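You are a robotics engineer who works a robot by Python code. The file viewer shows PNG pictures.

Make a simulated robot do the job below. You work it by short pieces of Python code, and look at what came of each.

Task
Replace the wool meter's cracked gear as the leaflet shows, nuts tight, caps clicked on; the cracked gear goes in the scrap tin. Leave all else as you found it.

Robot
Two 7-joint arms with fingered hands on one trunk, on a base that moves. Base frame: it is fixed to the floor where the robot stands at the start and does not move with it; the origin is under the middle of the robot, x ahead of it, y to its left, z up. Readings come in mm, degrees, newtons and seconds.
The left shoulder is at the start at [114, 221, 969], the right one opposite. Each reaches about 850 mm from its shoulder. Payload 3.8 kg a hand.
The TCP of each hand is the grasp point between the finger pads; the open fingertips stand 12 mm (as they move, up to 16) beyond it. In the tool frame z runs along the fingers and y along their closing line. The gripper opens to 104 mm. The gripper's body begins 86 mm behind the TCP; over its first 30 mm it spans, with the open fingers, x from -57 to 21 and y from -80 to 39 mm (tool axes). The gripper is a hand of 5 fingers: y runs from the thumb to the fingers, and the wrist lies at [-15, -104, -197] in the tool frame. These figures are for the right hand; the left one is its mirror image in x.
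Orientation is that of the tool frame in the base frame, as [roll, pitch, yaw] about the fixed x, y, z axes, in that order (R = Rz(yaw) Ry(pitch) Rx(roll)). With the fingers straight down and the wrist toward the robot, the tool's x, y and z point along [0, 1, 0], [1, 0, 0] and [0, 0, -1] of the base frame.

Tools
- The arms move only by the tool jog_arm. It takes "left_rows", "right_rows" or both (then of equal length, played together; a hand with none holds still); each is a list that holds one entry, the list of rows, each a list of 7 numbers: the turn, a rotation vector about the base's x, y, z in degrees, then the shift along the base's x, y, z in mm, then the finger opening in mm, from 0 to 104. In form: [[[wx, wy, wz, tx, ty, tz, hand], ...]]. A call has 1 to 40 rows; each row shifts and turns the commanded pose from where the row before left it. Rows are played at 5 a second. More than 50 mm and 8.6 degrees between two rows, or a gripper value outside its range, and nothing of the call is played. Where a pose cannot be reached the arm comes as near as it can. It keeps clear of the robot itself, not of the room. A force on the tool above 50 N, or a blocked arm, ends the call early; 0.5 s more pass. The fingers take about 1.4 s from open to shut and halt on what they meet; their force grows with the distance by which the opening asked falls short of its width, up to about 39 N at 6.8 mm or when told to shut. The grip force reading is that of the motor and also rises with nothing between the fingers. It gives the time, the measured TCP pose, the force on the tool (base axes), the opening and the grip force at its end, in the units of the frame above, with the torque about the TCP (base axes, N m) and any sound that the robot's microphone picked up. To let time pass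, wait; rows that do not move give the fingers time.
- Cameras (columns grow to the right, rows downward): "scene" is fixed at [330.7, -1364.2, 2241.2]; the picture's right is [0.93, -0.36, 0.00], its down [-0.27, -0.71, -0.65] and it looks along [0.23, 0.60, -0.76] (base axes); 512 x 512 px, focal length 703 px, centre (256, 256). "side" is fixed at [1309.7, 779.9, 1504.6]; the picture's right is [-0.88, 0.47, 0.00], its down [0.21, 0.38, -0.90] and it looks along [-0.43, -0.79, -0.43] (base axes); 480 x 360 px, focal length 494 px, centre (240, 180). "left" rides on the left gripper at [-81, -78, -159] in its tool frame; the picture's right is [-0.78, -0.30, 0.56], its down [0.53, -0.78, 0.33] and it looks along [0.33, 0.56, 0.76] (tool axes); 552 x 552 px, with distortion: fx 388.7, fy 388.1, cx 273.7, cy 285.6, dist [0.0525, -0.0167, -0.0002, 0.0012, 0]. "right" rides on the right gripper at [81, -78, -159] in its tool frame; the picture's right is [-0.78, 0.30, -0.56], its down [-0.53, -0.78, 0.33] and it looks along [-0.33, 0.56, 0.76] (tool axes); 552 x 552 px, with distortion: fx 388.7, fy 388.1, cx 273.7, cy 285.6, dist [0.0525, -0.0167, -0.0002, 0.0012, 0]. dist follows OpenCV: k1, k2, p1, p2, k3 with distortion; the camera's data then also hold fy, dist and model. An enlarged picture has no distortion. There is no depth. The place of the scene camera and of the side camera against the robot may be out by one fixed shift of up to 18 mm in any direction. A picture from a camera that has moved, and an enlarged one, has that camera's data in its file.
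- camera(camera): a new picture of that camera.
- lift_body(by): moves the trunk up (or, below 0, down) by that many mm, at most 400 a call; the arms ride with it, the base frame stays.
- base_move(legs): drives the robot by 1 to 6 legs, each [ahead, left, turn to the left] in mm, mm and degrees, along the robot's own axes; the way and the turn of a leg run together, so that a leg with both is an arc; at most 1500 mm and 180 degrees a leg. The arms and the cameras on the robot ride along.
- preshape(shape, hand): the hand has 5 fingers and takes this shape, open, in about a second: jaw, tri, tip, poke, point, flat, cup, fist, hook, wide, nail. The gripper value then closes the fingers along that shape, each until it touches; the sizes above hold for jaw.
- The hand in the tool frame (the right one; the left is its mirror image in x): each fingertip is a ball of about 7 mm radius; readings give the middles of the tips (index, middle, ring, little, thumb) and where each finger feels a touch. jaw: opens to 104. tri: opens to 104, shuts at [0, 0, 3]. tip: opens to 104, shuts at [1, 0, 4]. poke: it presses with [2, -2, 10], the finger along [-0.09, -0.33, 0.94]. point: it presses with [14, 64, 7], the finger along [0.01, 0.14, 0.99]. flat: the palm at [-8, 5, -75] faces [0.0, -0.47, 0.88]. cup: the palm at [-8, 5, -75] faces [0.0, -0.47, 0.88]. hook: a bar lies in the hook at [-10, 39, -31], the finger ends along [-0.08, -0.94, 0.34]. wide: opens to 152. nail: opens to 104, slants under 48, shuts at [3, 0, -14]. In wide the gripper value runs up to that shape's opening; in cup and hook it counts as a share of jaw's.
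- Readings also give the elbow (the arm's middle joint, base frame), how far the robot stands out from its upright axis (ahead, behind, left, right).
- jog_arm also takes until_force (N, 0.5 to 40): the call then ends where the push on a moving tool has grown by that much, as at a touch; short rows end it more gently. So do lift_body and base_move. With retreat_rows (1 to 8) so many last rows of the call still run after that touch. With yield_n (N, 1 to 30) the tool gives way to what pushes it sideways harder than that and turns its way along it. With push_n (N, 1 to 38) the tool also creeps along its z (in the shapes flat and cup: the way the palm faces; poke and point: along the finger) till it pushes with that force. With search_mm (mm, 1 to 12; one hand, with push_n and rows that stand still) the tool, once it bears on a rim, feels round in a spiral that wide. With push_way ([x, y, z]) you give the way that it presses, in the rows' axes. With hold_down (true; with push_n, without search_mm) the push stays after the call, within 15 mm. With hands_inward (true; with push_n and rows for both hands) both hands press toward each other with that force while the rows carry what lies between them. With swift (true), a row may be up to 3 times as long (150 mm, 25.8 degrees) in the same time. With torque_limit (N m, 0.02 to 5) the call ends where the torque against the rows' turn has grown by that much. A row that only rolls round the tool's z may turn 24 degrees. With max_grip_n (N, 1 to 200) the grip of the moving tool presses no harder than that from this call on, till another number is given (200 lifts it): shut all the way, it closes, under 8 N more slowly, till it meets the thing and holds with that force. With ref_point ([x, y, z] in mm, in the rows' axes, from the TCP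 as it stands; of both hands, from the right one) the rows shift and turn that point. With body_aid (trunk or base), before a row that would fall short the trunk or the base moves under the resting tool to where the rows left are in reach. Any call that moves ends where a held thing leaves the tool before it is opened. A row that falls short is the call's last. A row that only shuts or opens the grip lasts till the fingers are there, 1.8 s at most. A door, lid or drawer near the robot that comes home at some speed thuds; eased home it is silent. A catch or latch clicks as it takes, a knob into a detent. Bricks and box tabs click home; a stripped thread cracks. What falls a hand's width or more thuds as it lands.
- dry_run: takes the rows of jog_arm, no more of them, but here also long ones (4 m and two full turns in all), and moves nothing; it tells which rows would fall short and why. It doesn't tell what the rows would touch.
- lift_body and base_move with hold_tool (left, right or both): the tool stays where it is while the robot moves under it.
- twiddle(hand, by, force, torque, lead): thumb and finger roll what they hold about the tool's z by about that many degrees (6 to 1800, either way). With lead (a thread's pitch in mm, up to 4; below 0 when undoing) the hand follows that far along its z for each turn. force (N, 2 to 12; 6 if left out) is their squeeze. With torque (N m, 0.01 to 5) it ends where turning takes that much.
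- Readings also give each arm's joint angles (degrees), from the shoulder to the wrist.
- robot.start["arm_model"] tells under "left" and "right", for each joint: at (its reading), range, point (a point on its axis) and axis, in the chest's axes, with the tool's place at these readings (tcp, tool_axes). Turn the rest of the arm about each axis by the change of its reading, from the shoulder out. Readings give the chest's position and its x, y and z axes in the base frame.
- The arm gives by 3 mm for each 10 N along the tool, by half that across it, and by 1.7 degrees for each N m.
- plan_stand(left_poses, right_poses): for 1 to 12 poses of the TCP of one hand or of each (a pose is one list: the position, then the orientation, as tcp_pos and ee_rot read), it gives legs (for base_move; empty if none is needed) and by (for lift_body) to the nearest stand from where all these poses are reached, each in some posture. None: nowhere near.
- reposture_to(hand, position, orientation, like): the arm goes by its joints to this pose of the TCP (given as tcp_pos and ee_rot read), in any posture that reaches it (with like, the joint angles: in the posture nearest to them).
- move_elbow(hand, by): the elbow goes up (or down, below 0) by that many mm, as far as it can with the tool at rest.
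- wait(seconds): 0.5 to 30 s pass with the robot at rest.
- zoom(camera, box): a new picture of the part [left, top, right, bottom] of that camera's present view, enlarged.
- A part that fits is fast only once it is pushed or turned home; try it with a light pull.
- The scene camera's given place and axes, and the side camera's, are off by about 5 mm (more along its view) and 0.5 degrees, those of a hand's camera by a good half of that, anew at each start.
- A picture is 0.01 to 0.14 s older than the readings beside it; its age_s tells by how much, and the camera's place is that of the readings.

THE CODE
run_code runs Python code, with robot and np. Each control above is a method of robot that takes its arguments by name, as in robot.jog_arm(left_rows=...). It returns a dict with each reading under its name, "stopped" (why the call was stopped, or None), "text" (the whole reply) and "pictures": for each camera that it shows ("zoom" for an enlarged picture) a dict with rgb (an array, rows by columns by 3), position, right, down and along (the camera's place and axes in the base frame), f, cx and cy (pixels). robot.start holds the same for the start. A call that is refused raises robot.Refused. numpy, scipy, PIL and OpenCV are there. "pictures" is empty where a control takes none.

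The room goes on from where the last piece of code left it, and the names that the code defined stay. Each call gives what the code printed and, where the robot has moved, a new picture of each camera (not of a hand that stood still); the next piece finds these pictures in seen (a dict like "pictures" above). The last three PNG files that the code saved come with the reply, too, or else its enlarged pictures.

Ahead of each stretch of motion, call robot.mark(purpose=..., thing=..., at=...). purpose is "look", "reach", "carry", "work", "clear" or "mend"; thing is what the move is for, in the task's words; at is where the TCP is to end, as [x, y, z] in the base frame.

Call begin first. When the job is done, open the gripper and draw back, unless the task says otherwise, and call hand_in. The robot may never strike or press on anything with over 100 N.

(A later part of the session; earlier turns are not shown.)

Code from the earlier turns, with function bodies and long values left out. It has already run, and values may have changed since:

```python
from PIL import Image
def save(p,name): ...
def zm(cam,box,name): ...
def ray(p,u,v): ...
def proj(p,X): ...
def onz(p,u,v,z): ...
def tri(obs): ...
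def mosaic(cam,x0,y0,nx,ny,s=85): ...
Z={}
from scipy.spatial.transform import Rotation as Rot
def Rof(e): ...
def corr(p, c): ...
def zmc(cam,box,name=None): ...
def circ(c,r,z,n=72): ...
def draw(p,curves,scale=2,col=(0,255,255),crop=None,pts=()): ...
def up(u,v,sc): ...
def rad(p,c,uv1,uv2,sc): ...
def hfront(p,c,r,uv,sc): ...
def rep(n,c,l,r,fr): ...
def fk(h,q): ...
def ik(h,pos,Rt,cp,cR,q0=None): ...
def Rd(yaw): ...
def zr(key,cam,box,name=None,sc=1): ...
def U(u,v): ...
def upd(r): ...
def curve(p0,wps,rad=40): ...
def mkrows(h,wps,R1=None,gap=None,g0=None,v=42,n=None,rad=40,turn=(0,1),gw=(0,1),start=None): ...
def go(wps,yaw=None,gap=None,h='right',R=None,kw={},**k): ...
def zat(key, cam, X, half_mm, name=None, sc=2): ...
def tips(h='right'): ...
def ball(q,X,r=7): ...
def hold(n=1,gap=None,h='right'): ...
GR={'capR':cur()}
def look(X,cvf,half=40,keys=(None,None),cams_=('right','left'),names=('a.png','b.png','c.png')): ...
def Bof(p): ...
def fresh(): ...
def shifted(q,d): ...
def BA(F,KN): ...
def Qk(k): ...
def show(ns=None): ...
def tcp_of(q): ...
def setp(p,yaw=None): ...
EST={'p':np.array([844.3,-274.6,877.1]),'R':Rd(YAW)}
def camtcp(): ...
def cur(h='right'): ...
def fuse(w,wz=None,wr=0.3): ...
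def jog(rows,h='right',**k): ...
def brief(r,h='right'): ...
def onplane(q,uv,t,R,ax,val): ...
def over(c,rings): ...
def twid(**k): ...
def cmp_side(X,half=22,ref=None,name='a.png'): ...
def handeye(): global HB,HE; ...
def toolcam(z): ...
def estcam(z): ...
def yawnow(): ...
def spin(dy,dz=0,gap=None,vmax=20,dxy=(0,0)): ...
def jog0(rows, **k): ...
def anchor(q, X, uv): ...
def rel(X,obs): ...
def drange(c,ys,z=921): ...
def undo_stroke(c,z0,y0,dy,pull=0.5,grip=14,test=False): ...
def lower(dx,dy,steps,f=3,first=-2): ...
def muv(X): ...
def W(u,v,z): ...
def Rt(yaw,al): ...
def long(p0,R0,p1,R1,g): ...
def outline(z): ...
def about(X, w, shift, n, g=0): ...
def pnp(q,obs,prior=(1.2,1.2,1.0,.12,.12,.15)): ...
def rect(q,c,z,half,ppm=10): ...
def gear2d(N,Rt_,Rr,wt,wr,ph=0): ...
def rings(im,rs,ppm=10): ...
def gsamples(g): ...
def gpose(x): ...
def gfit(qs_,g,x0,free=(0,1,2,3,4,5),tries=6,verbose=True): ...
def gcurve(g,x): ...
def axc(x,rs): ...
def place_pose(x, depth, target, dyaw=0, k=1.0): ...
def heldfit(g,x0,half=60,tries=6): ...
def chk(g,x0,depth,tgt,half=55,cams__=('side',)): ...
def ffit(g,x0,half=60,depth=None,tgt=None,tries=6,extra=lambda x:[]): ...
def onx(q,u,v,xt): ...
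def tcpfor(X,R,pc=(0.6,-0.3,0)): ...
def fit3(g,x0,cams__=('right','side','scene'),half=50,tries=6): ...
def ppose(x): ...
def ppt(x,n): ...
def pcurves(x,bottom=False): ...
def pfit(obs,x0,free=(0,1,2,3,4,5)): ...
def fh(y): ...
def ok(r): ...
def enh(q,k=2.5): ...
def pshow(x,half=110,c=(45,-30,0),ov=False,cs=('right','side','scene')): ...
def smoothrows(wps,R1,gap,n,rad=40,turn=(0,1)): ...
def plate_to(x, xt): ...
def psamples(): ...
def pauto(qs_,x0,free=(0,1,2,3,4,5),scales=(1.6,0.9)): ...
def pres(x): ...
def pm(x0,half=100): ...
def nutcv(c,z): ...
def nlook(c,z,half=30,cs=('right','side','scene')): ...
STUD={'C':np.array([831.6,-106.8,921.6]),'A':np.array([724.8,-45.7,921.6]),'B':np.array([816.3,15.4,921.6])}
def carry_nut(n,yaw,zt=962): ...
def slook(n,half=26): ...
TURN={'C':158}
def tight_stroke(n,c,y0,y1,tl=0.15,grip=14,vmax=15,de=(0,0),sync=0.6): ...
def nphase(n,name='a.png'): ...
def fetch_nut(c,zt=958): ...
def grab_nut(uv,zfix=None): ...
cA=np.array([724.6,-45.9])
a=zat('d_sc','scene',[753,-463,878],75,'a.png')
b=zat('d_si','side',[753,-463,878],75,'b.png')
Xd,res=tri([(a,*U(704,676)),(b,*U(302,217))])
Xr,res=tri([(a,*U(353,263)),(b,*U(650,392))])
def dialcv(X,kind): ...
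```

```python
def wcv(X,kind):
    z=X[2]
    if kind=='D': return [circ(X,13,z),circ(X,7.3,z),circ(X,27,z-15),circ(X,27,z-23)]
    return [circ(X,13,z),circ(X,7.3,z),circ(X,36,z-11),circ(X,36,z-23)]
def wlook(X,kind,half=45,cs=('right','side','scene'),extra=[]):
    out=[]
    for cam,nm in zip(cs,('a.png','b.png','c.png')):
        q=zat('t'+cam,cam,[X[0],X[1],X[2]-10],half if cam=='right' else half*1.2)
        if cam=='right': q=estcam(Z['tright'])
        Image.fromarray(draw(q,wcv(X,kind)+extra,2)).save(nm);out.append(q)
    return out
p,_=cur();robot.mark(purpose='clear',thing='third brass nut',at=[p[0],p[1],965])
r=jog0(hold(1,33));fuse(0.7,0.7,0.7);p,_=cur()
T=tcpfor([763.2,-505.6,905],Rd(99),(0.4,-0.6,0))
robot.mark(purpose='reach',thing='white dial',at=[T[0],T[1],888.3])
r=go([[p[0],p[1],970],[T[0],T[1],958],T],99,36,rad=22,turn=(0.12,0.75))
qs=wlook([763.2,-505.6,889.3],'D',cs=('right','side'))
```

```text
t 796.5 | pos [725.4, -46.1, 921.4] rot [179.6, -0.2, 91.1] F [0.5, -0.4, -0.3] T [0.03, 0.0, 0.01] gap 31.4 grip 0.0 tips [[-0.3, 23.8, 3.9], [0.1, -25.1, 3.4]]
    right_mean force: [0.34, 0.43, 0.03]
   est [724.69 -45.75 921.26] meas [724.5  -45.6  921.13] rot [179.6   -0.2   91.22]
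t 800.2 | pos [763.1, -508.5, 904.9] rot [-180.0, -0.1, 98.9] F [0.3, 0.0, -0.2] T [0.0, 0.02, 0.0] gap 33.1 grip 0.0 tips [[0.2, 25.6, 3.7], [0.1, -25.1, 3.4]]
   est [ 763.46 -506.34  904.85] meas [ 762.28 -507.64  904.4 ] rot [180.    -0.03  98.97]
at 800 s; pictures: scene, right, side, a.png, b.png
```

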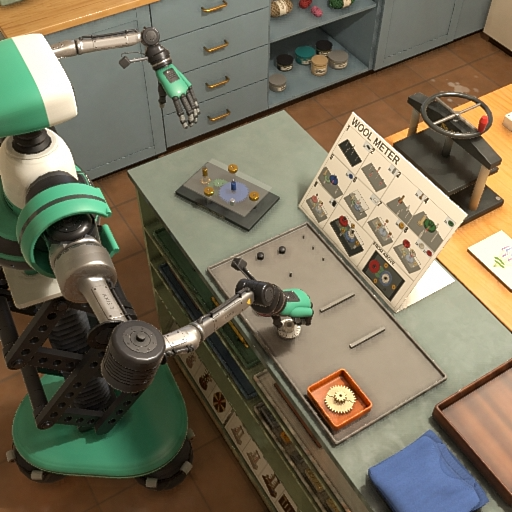

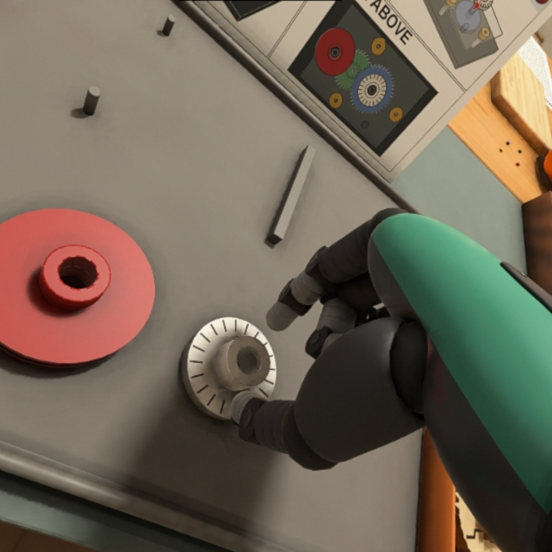

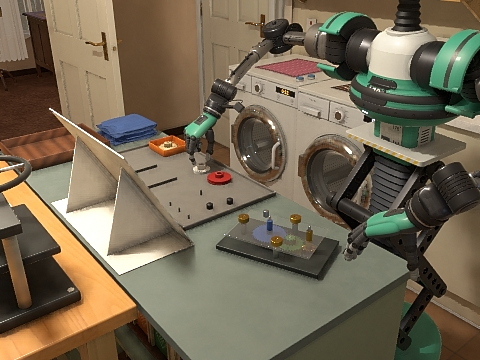

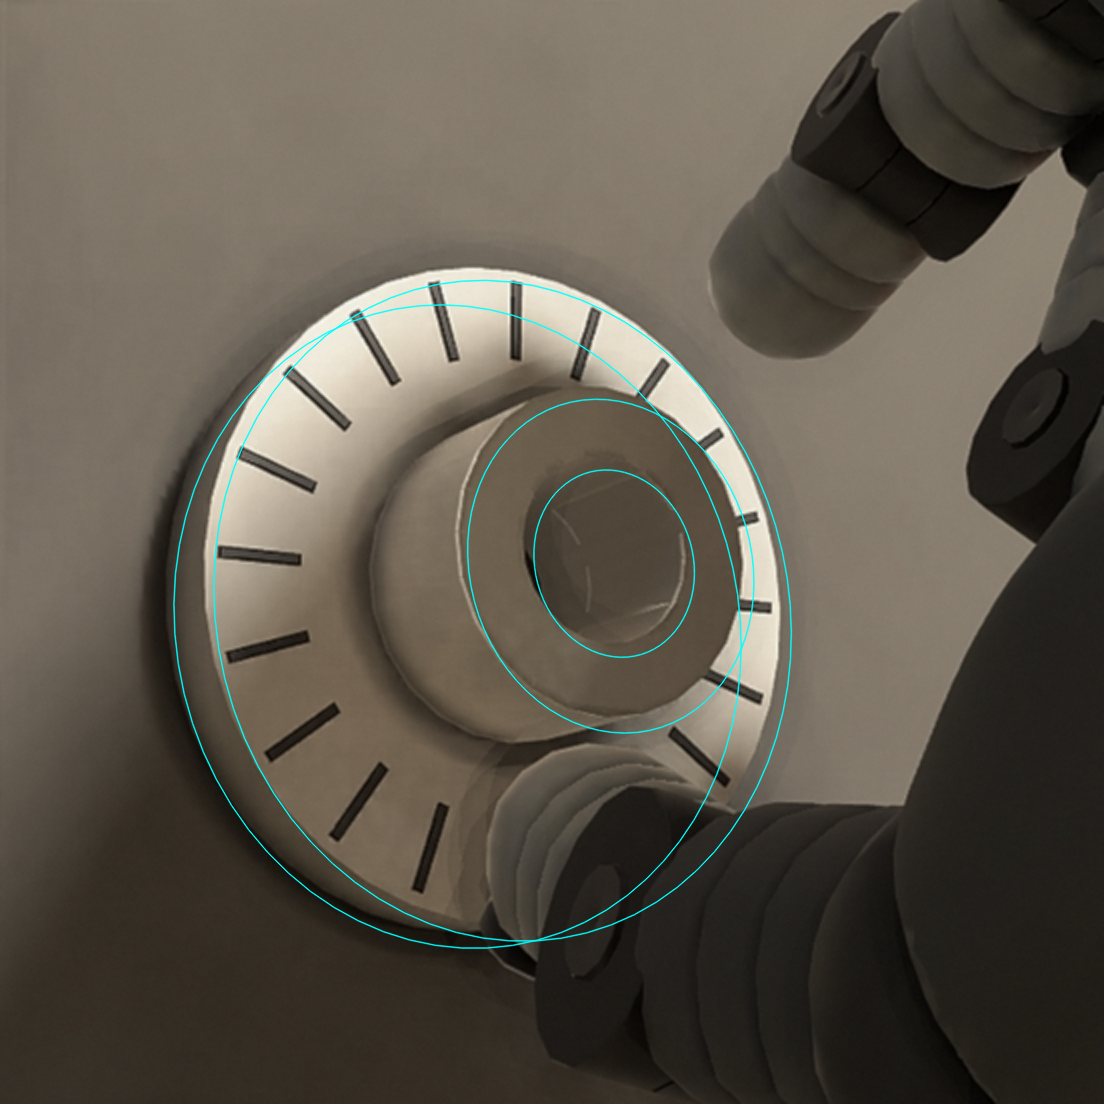

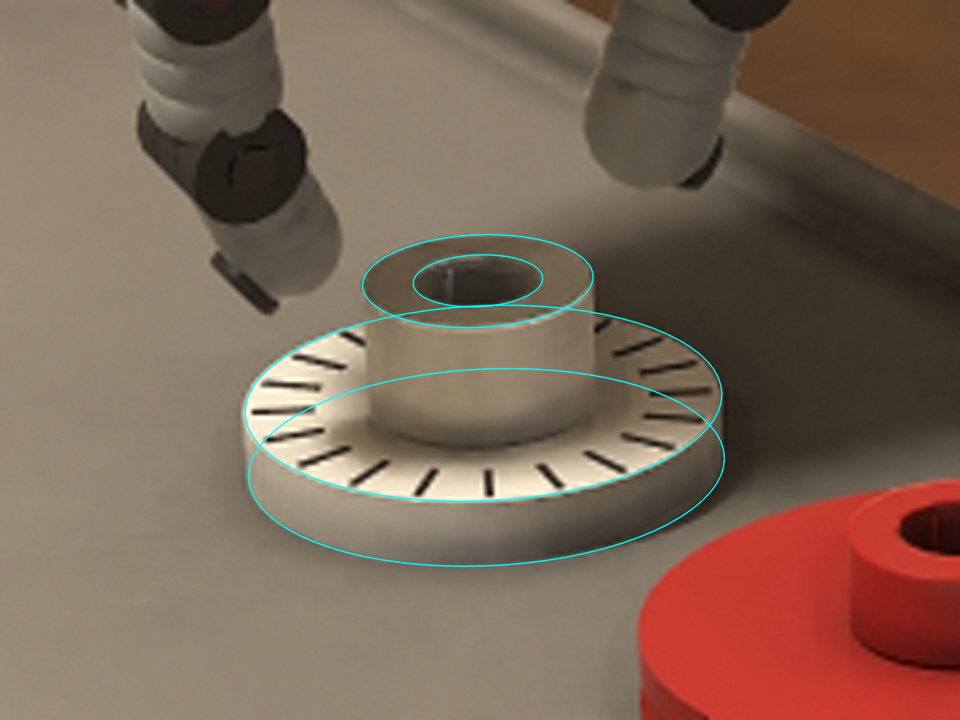

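```python
EST['p'][2]=904.7
qr=estcam(Z['tright']);X=onz(qr,*U(604,549),889.3);t,R=cur();print(X,R.T@(X-t))
T=tcpfor([X[0],X[1],888.6],R,(0.3,-0.6,0))
r=go([T],R=Rd(99),gap=35,v=7,kw=dict(until_force=4))
if ok(r): r=jog(hold(1,0),max_grip_n=14)
qs=wlook(X,'D',cs=('right','side'))
```

```text
[ 763.37 -504.2   889.3 ] [ 2.12  0.24 15.4 ]
t 801.5 | pos [763.6, -503.8, 889.0] rot [-180.0, -0.1, 98.9] F [-0.1, 0.5, -0.5] T [0.0, -0.01, -0.01] gap 33.1 grip 0.0 tips [[0.2, 25.6, 3.7], [0.1, -25.1, 3.4]]
   est [ 763.85 -504.11  888.54] meas [ 763.37 -503.24  888.34] rot [180.    -0.03  98.97]
t 802.6 | pos [763.5, -504.0, 888.9] rot [-180.0, -0.1, 98.9] F [-0.8, -0.5, -0.2] T [-0.01, 0.0, -0.02] gap 18.3 grip 13.7 tips [[1.2, 14.2, 4.1], [-0.3, -19.6, 2.6]]
    right_mean force: [-0.19, -0.22, 0.28]
    right_touch: [[0.7, 9.8, 4.4], -, -, -, [0.2, -14.4, 3.3]]
   est [ 763.72 -503.95  888.46] meas [ 763.31 -503.47  888.25] rot [180.    -0.05  98.95]
at 803 s; pictures: scene, right, side, a.png, b.png
```

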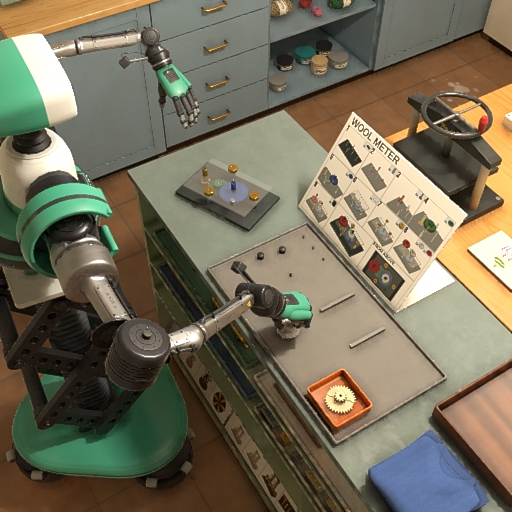

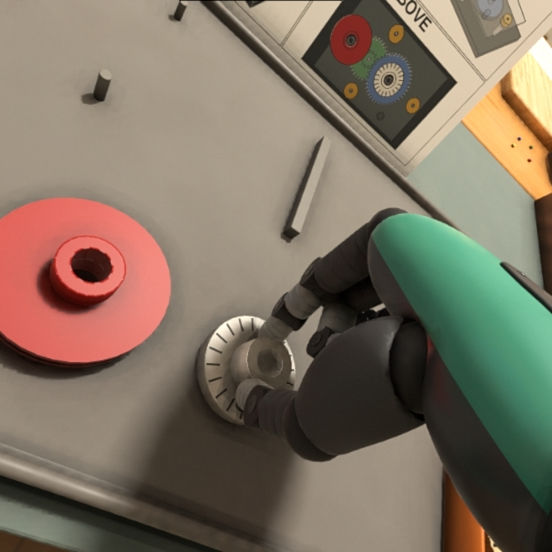

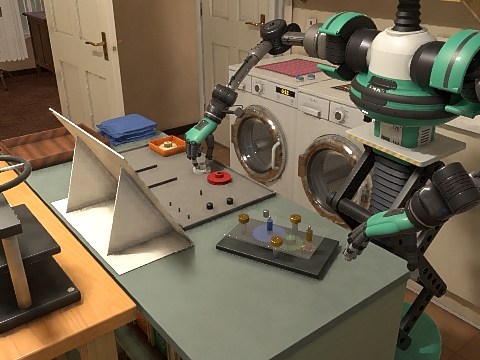

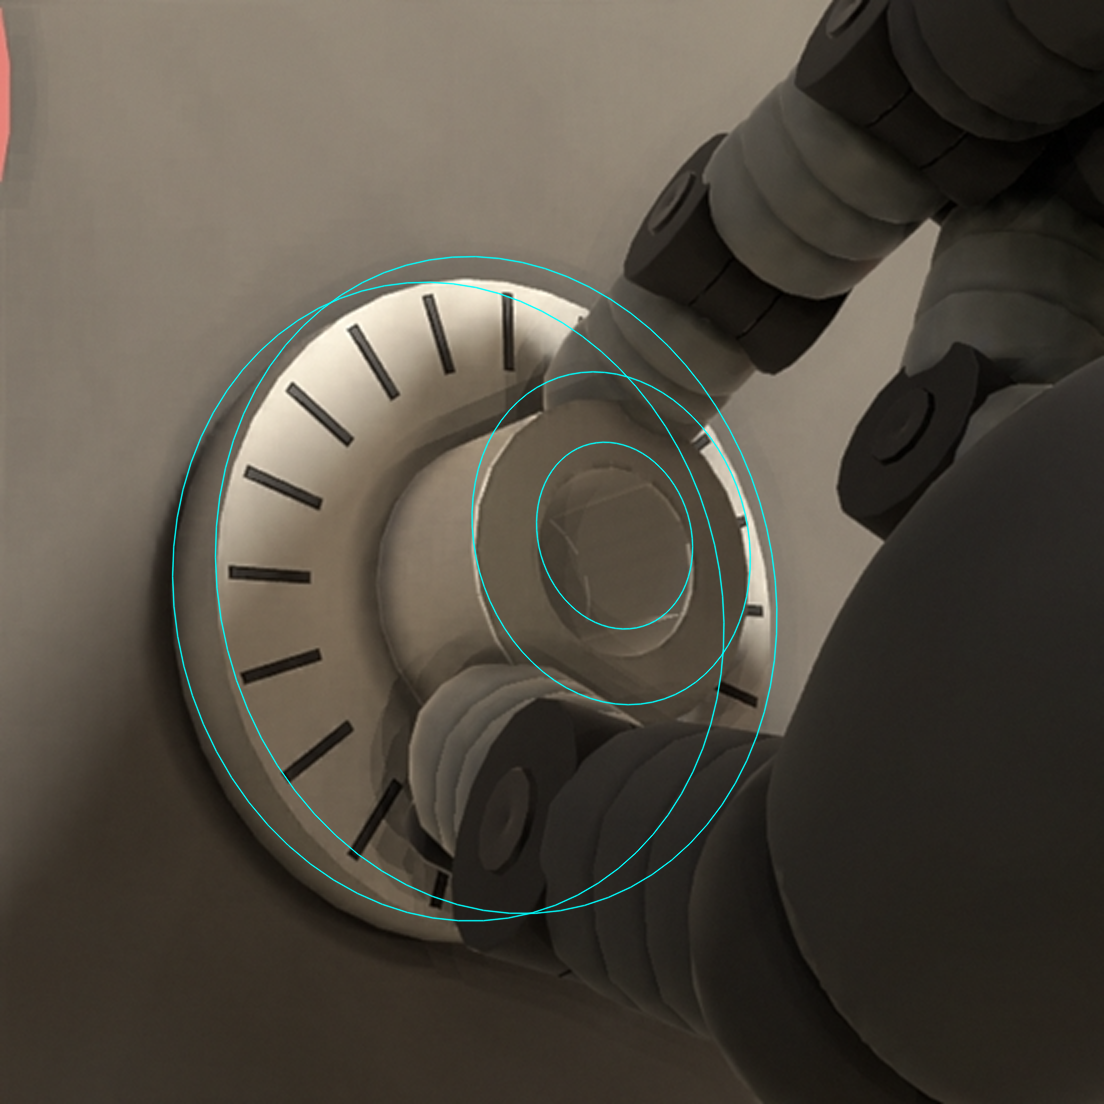

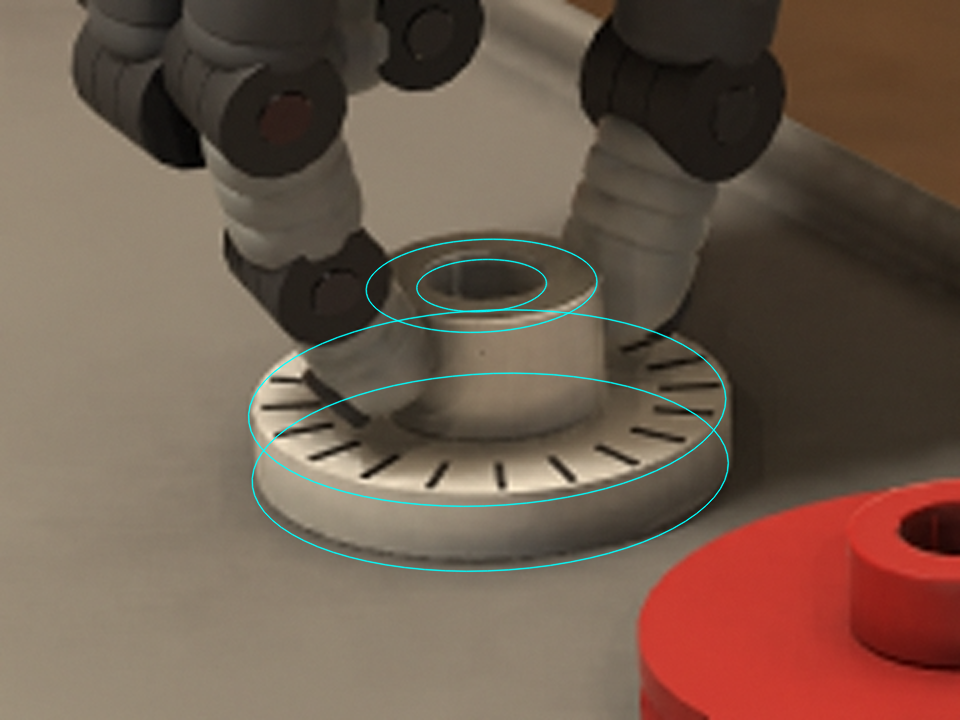

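```python
X2=onz(estcam(Z['tright']),*U(615,561),889.3);t,R=cur();DT=R.T@(X2-t);print(DT)
q=zat('t','right',[744.6,-418,886],20,'a.png')
q=zat('t2','scene',[767,-10,920],65,'b.png')
q=zat('t3','left',[767,-10,920],65,'c.png')
```

```text
[-0.91 -2.4  -0.84]
at 803 s; pictures: a.png, b.png, c.png
```

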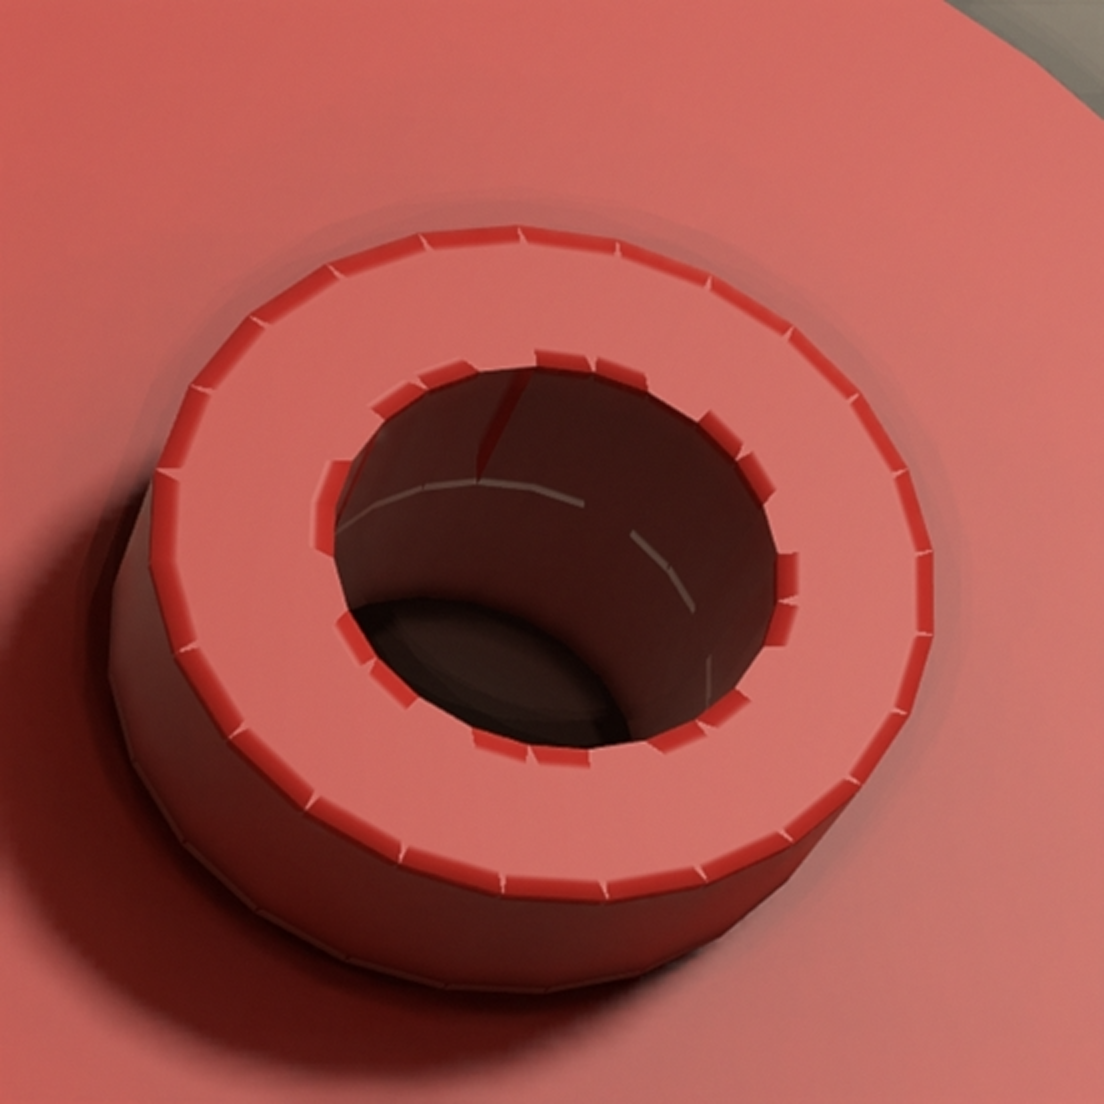

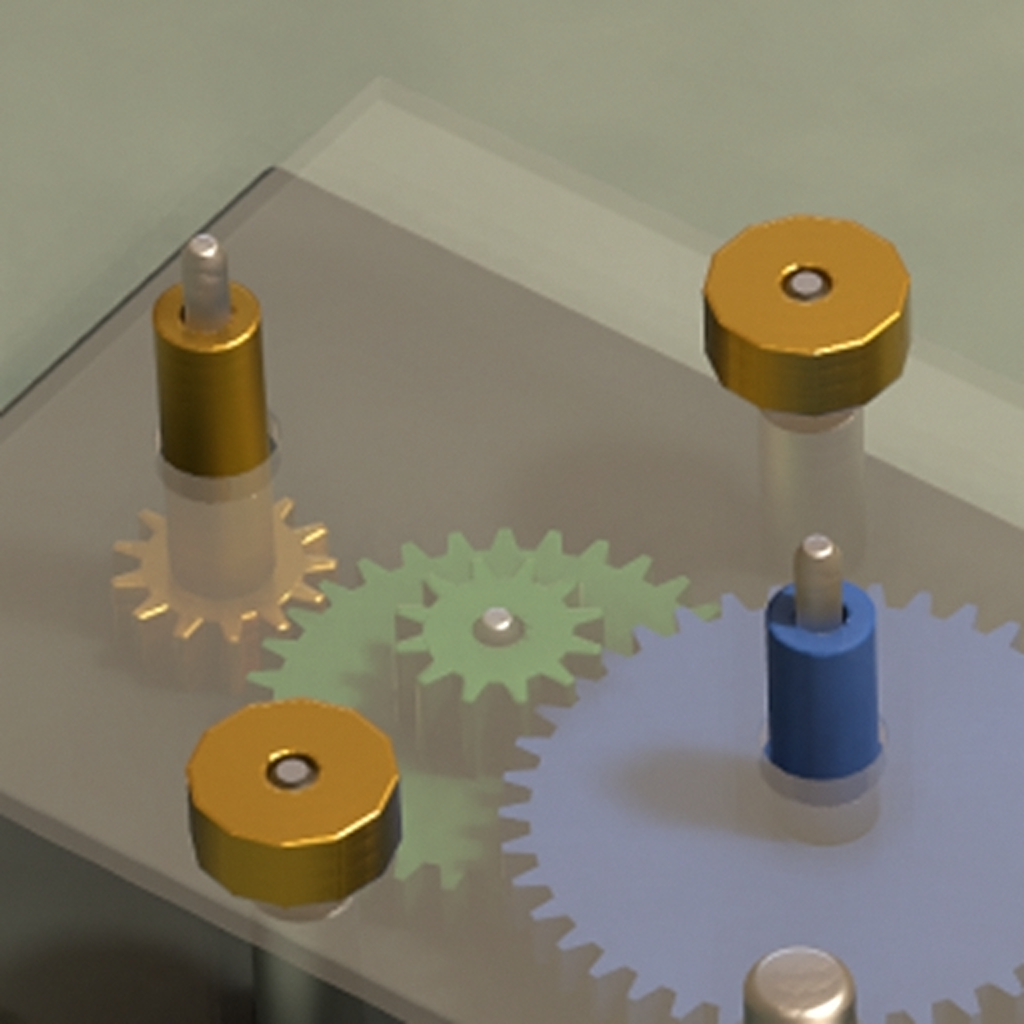

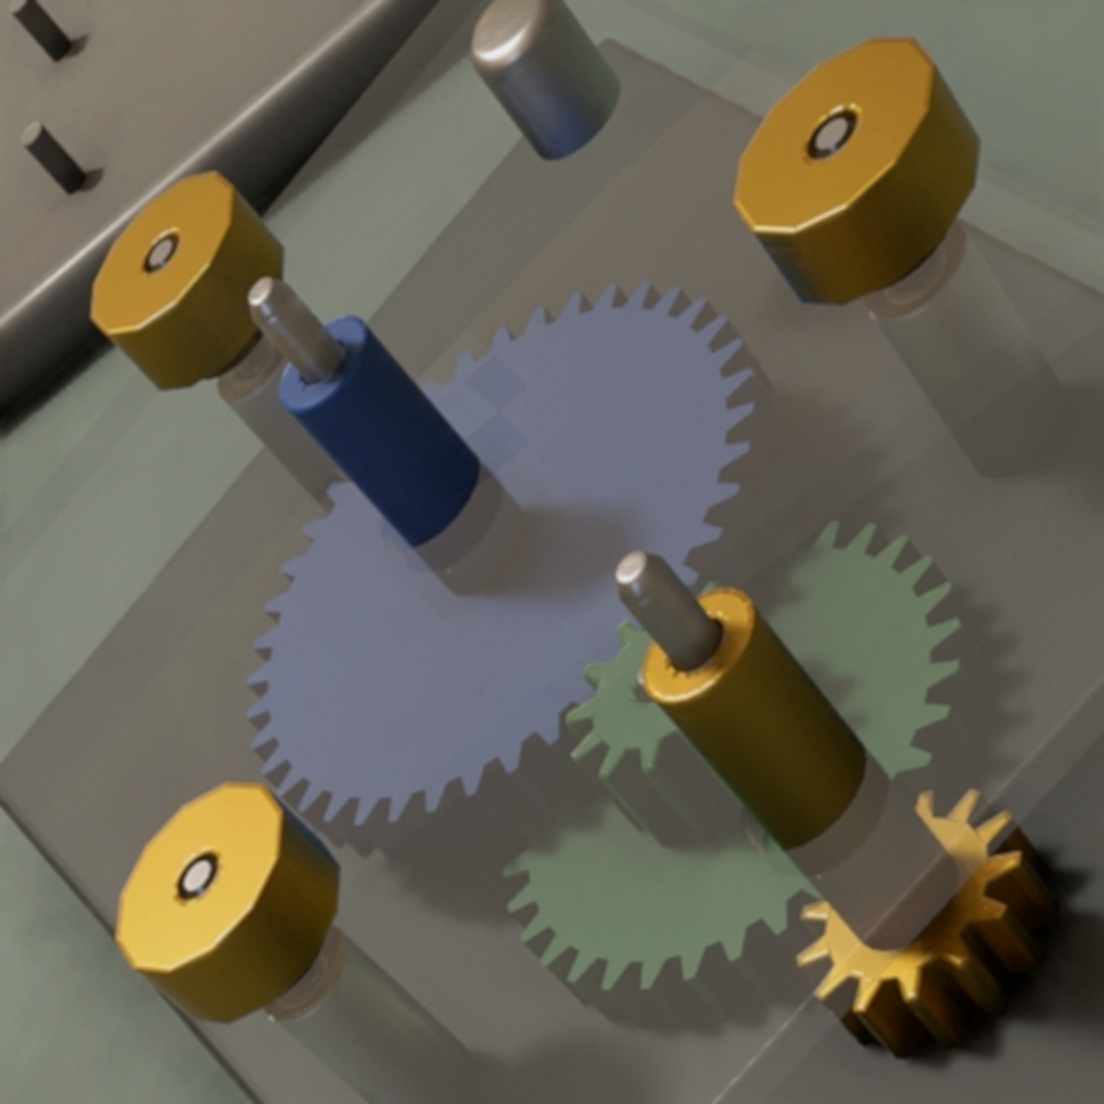

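```python
R1=Rd(99);T=tcpfor([793.9,-50.5,966],R1,(DT[0],DT[1],0));p,_=cur()
robot.mark(purpose='carry',thing='white dial onto the blue sleeve',at=[T[0],T[1],929.3])
r=jog([[0,0,0,0,0,dz,0] for dz in (2,4,6)],until_force=6)
if ok(r):
    r=go([[p[0],p[1],985],[T[0],T[1],985],T],R=R1,gap=0,rad=18)
t,R=cur();Xh=t+R@DT
qs=wlook(Xh,'D',extra=[circ([794.3,-50.2],7,929.5),circ([794.2,-49.63],1.7,941.1)])
```

```text
t 803.8 | pos [764.2, -504.8, 900.3] rot [-180.0, 0.0, 98.9] F [0.2, 0.5, -0.2] T [-0.02, -0.02, 0.0] gap 16.7 grip 13.8 tips [[1.1, 15.2, 4.2], [0.4, -18.2, 3.0]]
    right_touch: [[-0.1, 11.3, 3.8], -, -, -, [0.2, -12.8, 3.2]]
   est [ 763.79 -504.03  900.51] meas [ 764.02 -504.27  900.66] rot [180.    -0.04  98.93]
t 807.3 | pos [795.8, -51.3, 965.6] rot [-179.9, 0.0, 98.9] F [0.0, 0.0, -0.9] T [-0.01, 0.01, 0.03] gap 16.8 grip 13.8 tips [[0.7, 14.0, 4.0], [1.3, -17.7, 3.2]]
    right_touch: [[1.2, 10.8, 4.4], -, -, -, [0.5, -12.9, 3.6]]
   est [796.1  -49.7  965.76] meas [796.02 -51.13 965.02] rot [-179.97   -0.     98.97]
at 807 s; pictures: scene, right, side, a.png, b.png, c.png
```

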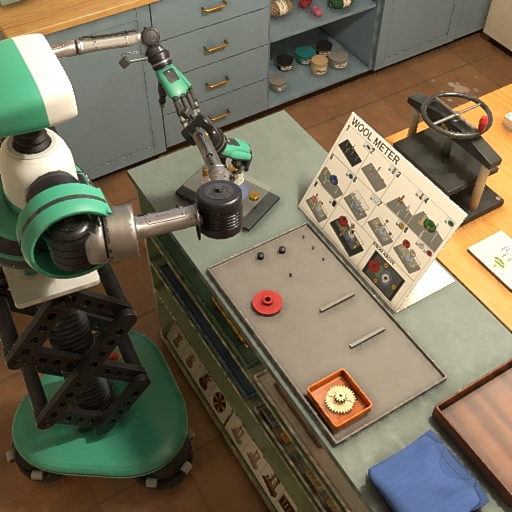

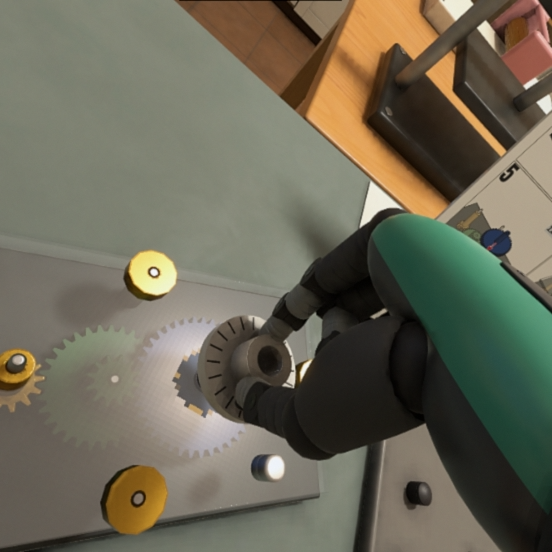

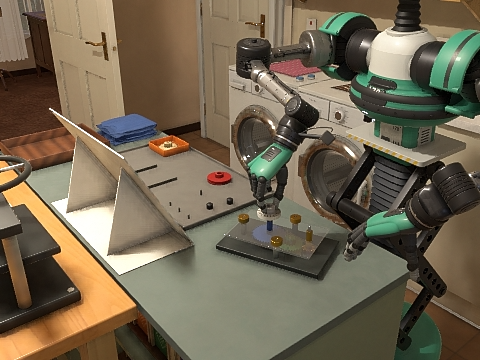

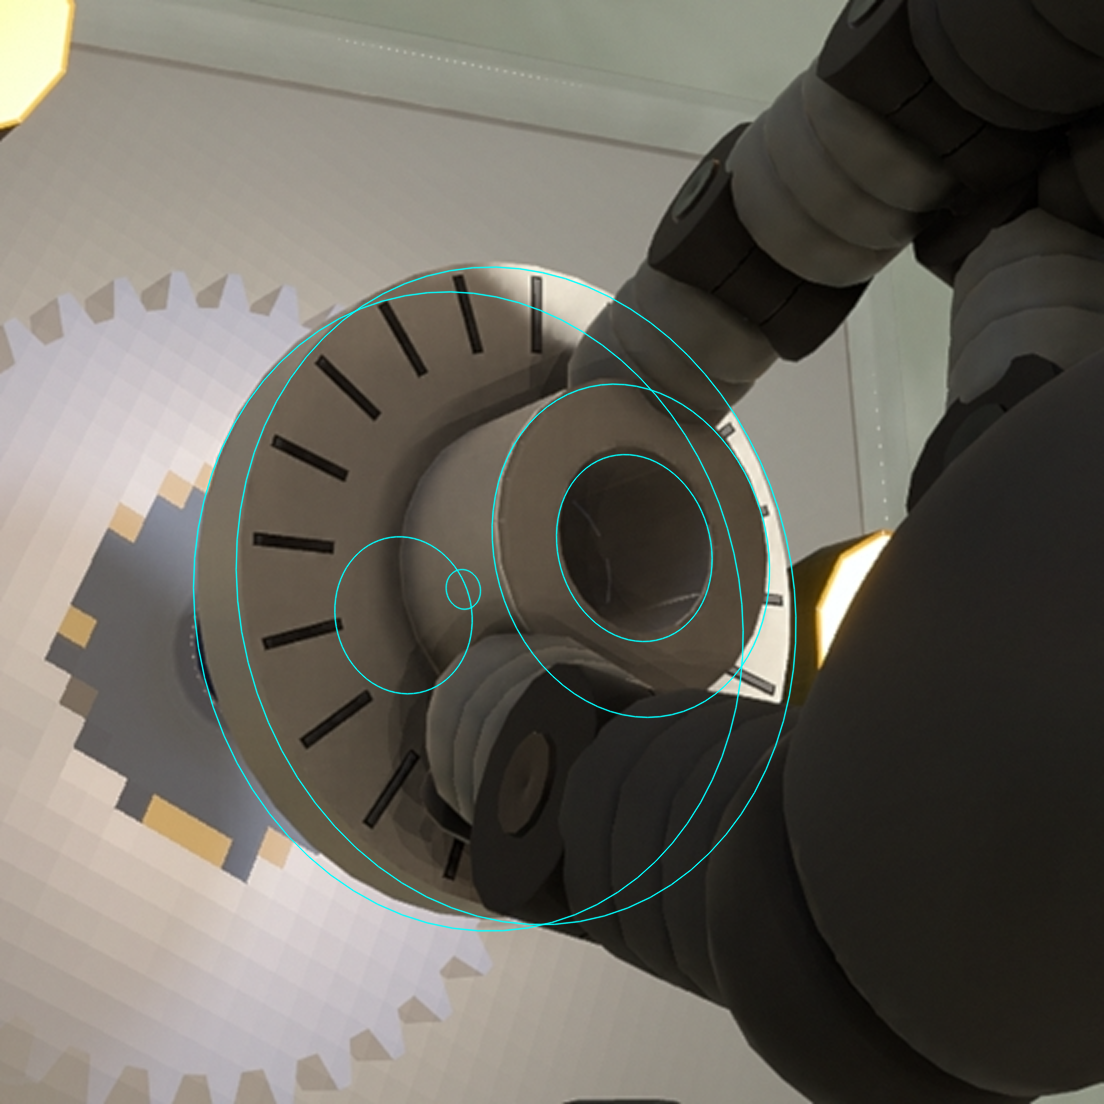

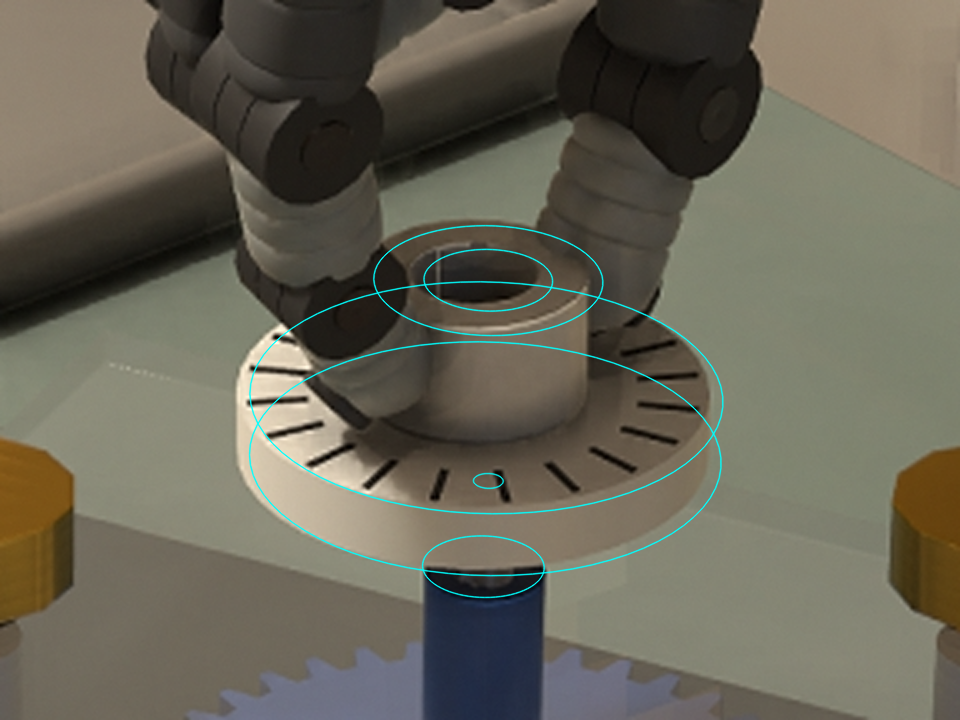

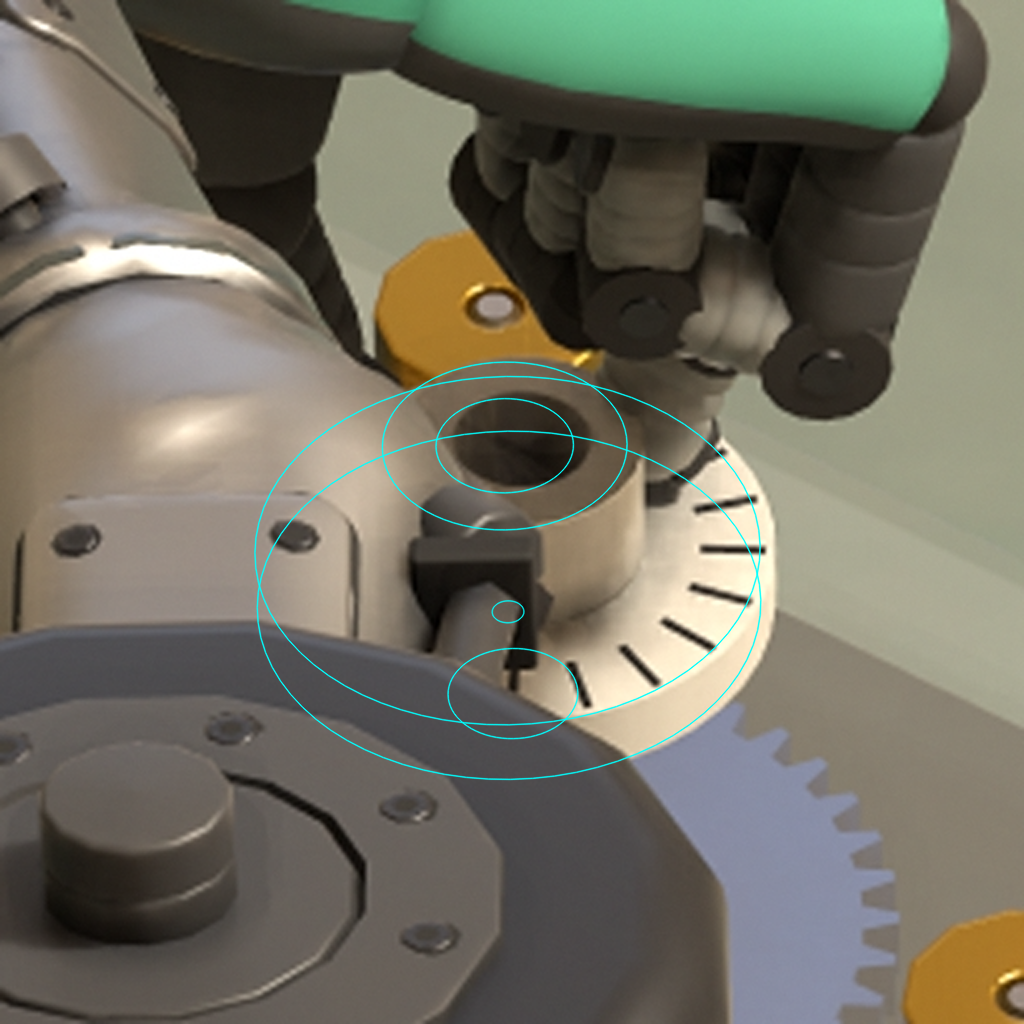

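```python
Xf,res=tri([(qs[1],*U(474,272)),(qs[2],*U(521,439))]);print(Xf,res)
from scipy.ndimage import gaussian_filter,map_coordinates
from scipy.optimize import minimize
def wfit(qs_,kind,x0,free=(0,1,2,3,4),verbose=True):
    # x: hub top centre, tilt about x, y.  edges: hub top rim, bore, disc top rim, disc bottom rim (near side)
    rings=[(13,0,1),(7.3,0,1)]+([(27,-15,1),(27,-23,0)] if kind=='D' else [(36,-11,1),(36,-23,0)])
    x0=np.array(x0,float);free=list(free)
    def mk(eps):
        out=[]
        for q in qs_:
            ppm=q['f']/np.linalg.norm(x0[:3]-q['position']);im=np.log(q['rgb'].astype(float)+12)
            out.append([gaussian_filter(im[...,c],max(0.6,eps*ppm*0.6)) for c in range(3)])
        return out
    def score(x,eps,ims):
        R=Rot.from_rotvec([x[3],x[4],0],degrees=True).as_matrix();tot=0
        for q,im in zip(qs_,ims):
            for rr,dz,full in rings:
                n=int(rr*5);a=np.linspace(0,2*np.pi,n,endpoint=False);N=np.c_[np.cos(a),np.sin(a),0*a]
                if not full:
                    d=q['position']-x0[:3];N=N[N@d>0]
                v=[]
                for sg in(-1,1):
                    uv=proj(q,x[:3]+(N*(rr+sg*eps)+[0,0,dz])@R.T);v.append(np.stack([map_coordinates(c,[uv[:,1],uv[:,0]],order=1,mode='nearest') for c in im],1))
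                tot+=np.tanh(np.abs(v[0]-v[1]).mean(1)/0.25).sum()
        return tot/300
    x=x0.copy();sc=np.array([1,1,1,1.5,1.5])
    for e in(0.6,0.3):
        I=mk(e)
        def f(y): z=x.copy();z[free]+=y*sc[free];return -score(z,e,I)
        n=len(free);o=minimize(f,np.zeros(n),method='Nelder-Mead',options={'initial_simplex':np.vstack([np.zeros(n),np.eye(n)*e]),'xatol':0.01,'fatol':1e-4,'maxfev':700})
        x[free]+=o.x*sc[free]
    R=Rot.from_rotvec([x[3],x[4],0],degrees=True).as_matrix()
    if verbose: print('fit',x,'bottom',x[:3]-23*R[:,2],'score %.2f'%-o.fun)
    return x
def wcv2(x,kind):
    R=Rot.from_rotvec([x[3],x[4],0],degrees=True).as_matrix()
    return [x[:3]+c@R.T for c in wcv([0,0,0],kind)]
xf=wfit(qs[1:],'D',[*Xf,0,0]);xh=wfit(qs[:1],'D',[*Xh,0,0])
ex=[circ([794.3,-50.2],7,929.5),circ([794.2,-49.63],1.7,941.1)]
Image.fromarray(draw(qs[0],wcv2(xh,'D'),2)).save('a.png');Image.fromarray(draw(qs[1],wcv2(xf,'D')+ex,2)).save('b.png');Image.fromarray(draw(qs[2],wcv2(xf,'D')+ex,2)).save('c.png')
```

```text
[795.41 -51.7  967.62] [np.float64(0.11000995963630646), np.float64(0.11000995963639722)]
fit [795.53 -51.73 967.48   0.82   0.41] bottom [795.36 -51.4  944.48] score 0.88
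fit [795.29 -51.22 965.54   0.6    1.11] bottom [794.84 -50.98 942.54] score 0.62
at 807 s; pictures: a.png, b.png, c.png
```

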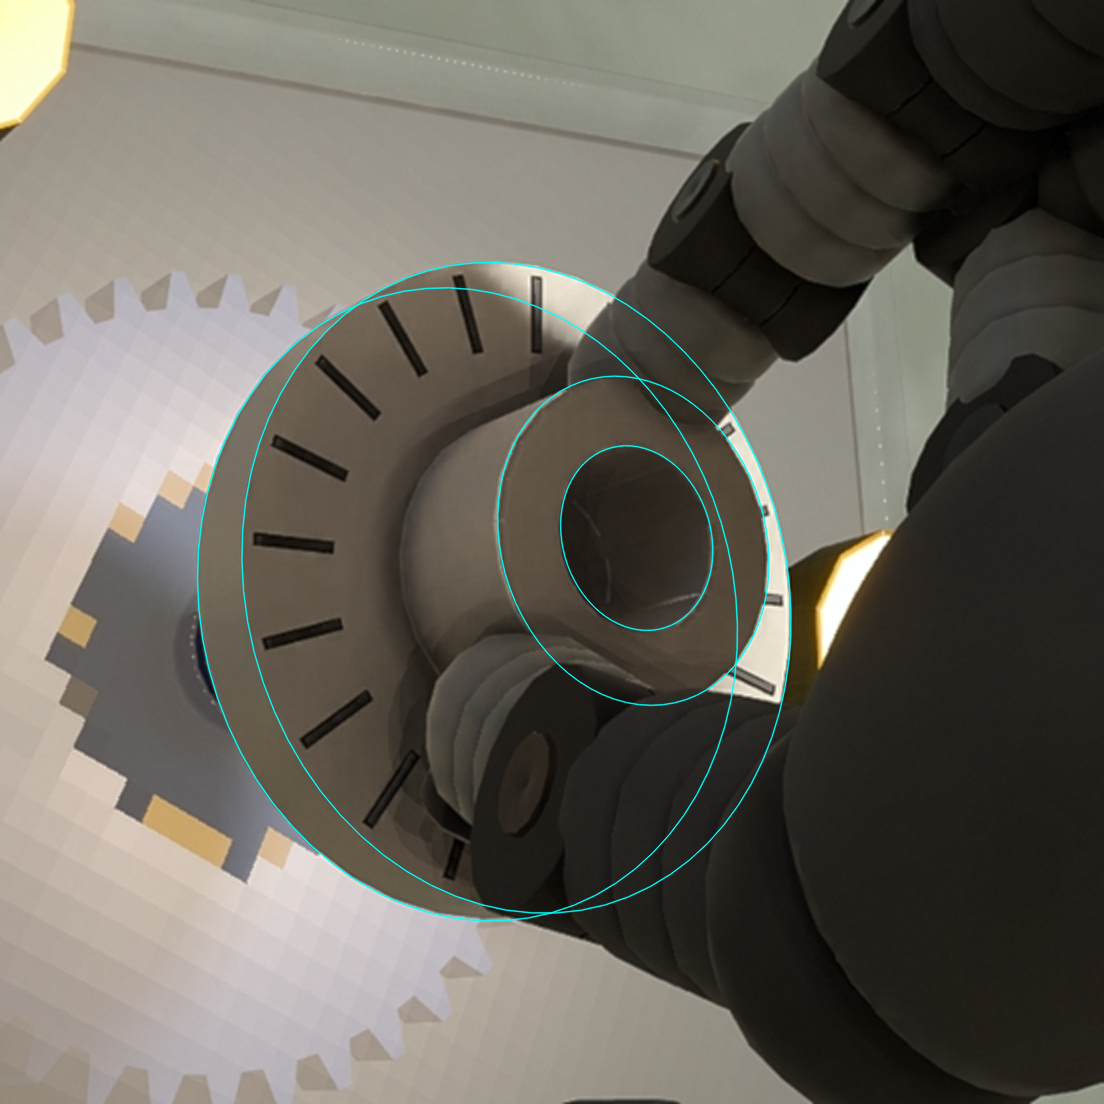

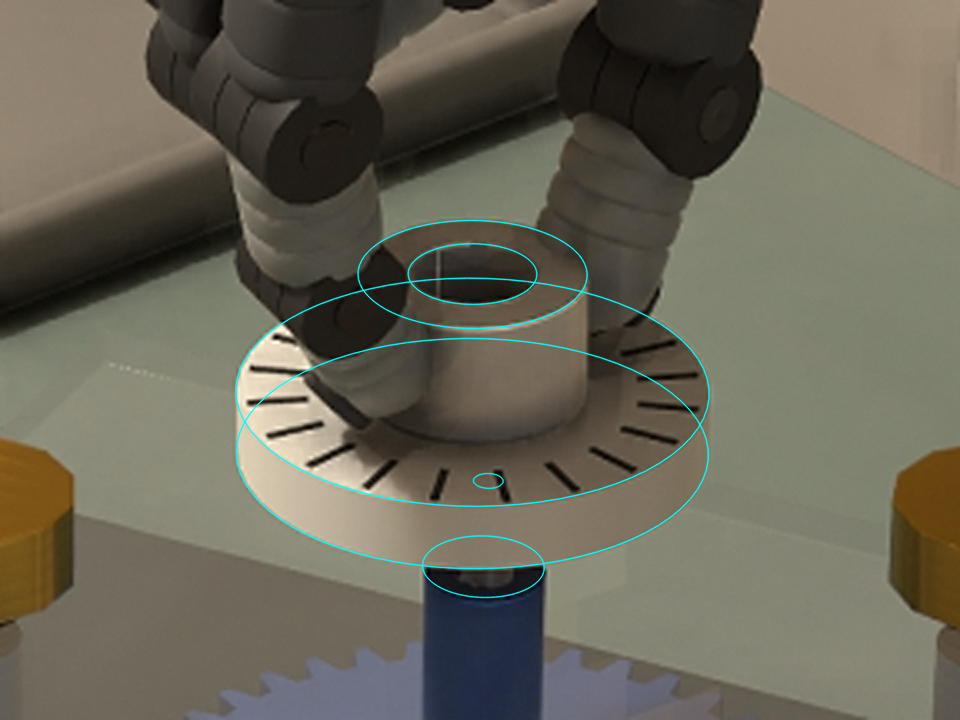

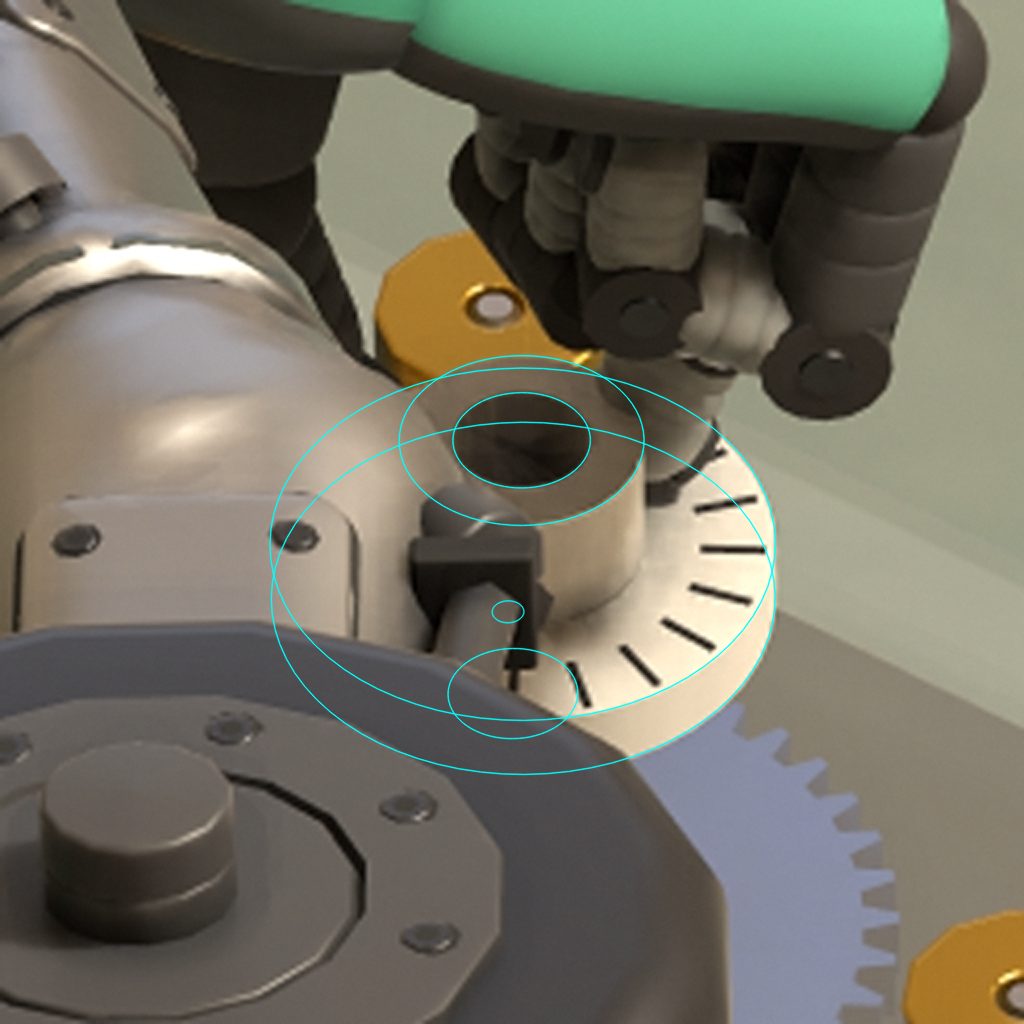

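```python
r=jog([[0,0,0,-0.5,0.6,-1.5,0],[0,0,0,-0.56,0.6,-3,0],[0,0,0,0,0,-4,0],[0,0,0,0,0,-3,0],[0,0,0,0,0,-1.5,0]],until_force=3)
def wmeas(kind,x0,ex,hand=False):
    qs=[zat('t'+c,c,np.array(x0[:3])-[0,0,12],54) for c in('side','scene')]
    x=wfit(qs,kind,x0)
    Image.fromarray(draw(qs[0],wcv2(x,kind)+ex,2)).save('b.png');Image.fromarray(draw(qs[1],wcv2(x,kind)+ex,2)).save('c.png')
    if hand:
        zat('tright','right',np.array(x0[:3])-[0,0,10],30);Image.fromarray(draw(estcam(Z['tright']),[],2)).save('a.png')
    return x
xf=wmeas('D',xf+[-1.06,1.2,-13,0,0],ex)
```

```text
t 808.6 | pos [794.2, -47.9, 952.9] rot [-179.9, 0.0, 98.9] F [-0.3, 0.1, -0.7] T [-0.01, -0.05, -0.02] gap 16.8 grip 13.8 tips [[0.7, 14.0, 4.0], [1.3, -17.7, 3.2]]
    right_touch: [[0.9, 11.3, 3.7], -, -, -, [0.4, -11.9, 2.9]]
   est [794.85 -48.51 952.67] meas [794.29 -48.51 952.41] rot [-179.95   -0.     98.95]
fit [794.28 -49.42 953.65   0.77   0.25] bottom [794.18 -49.11 930.65] score 0.88
at 809 s; pictures: scene, right, side, b.png, c.png
```

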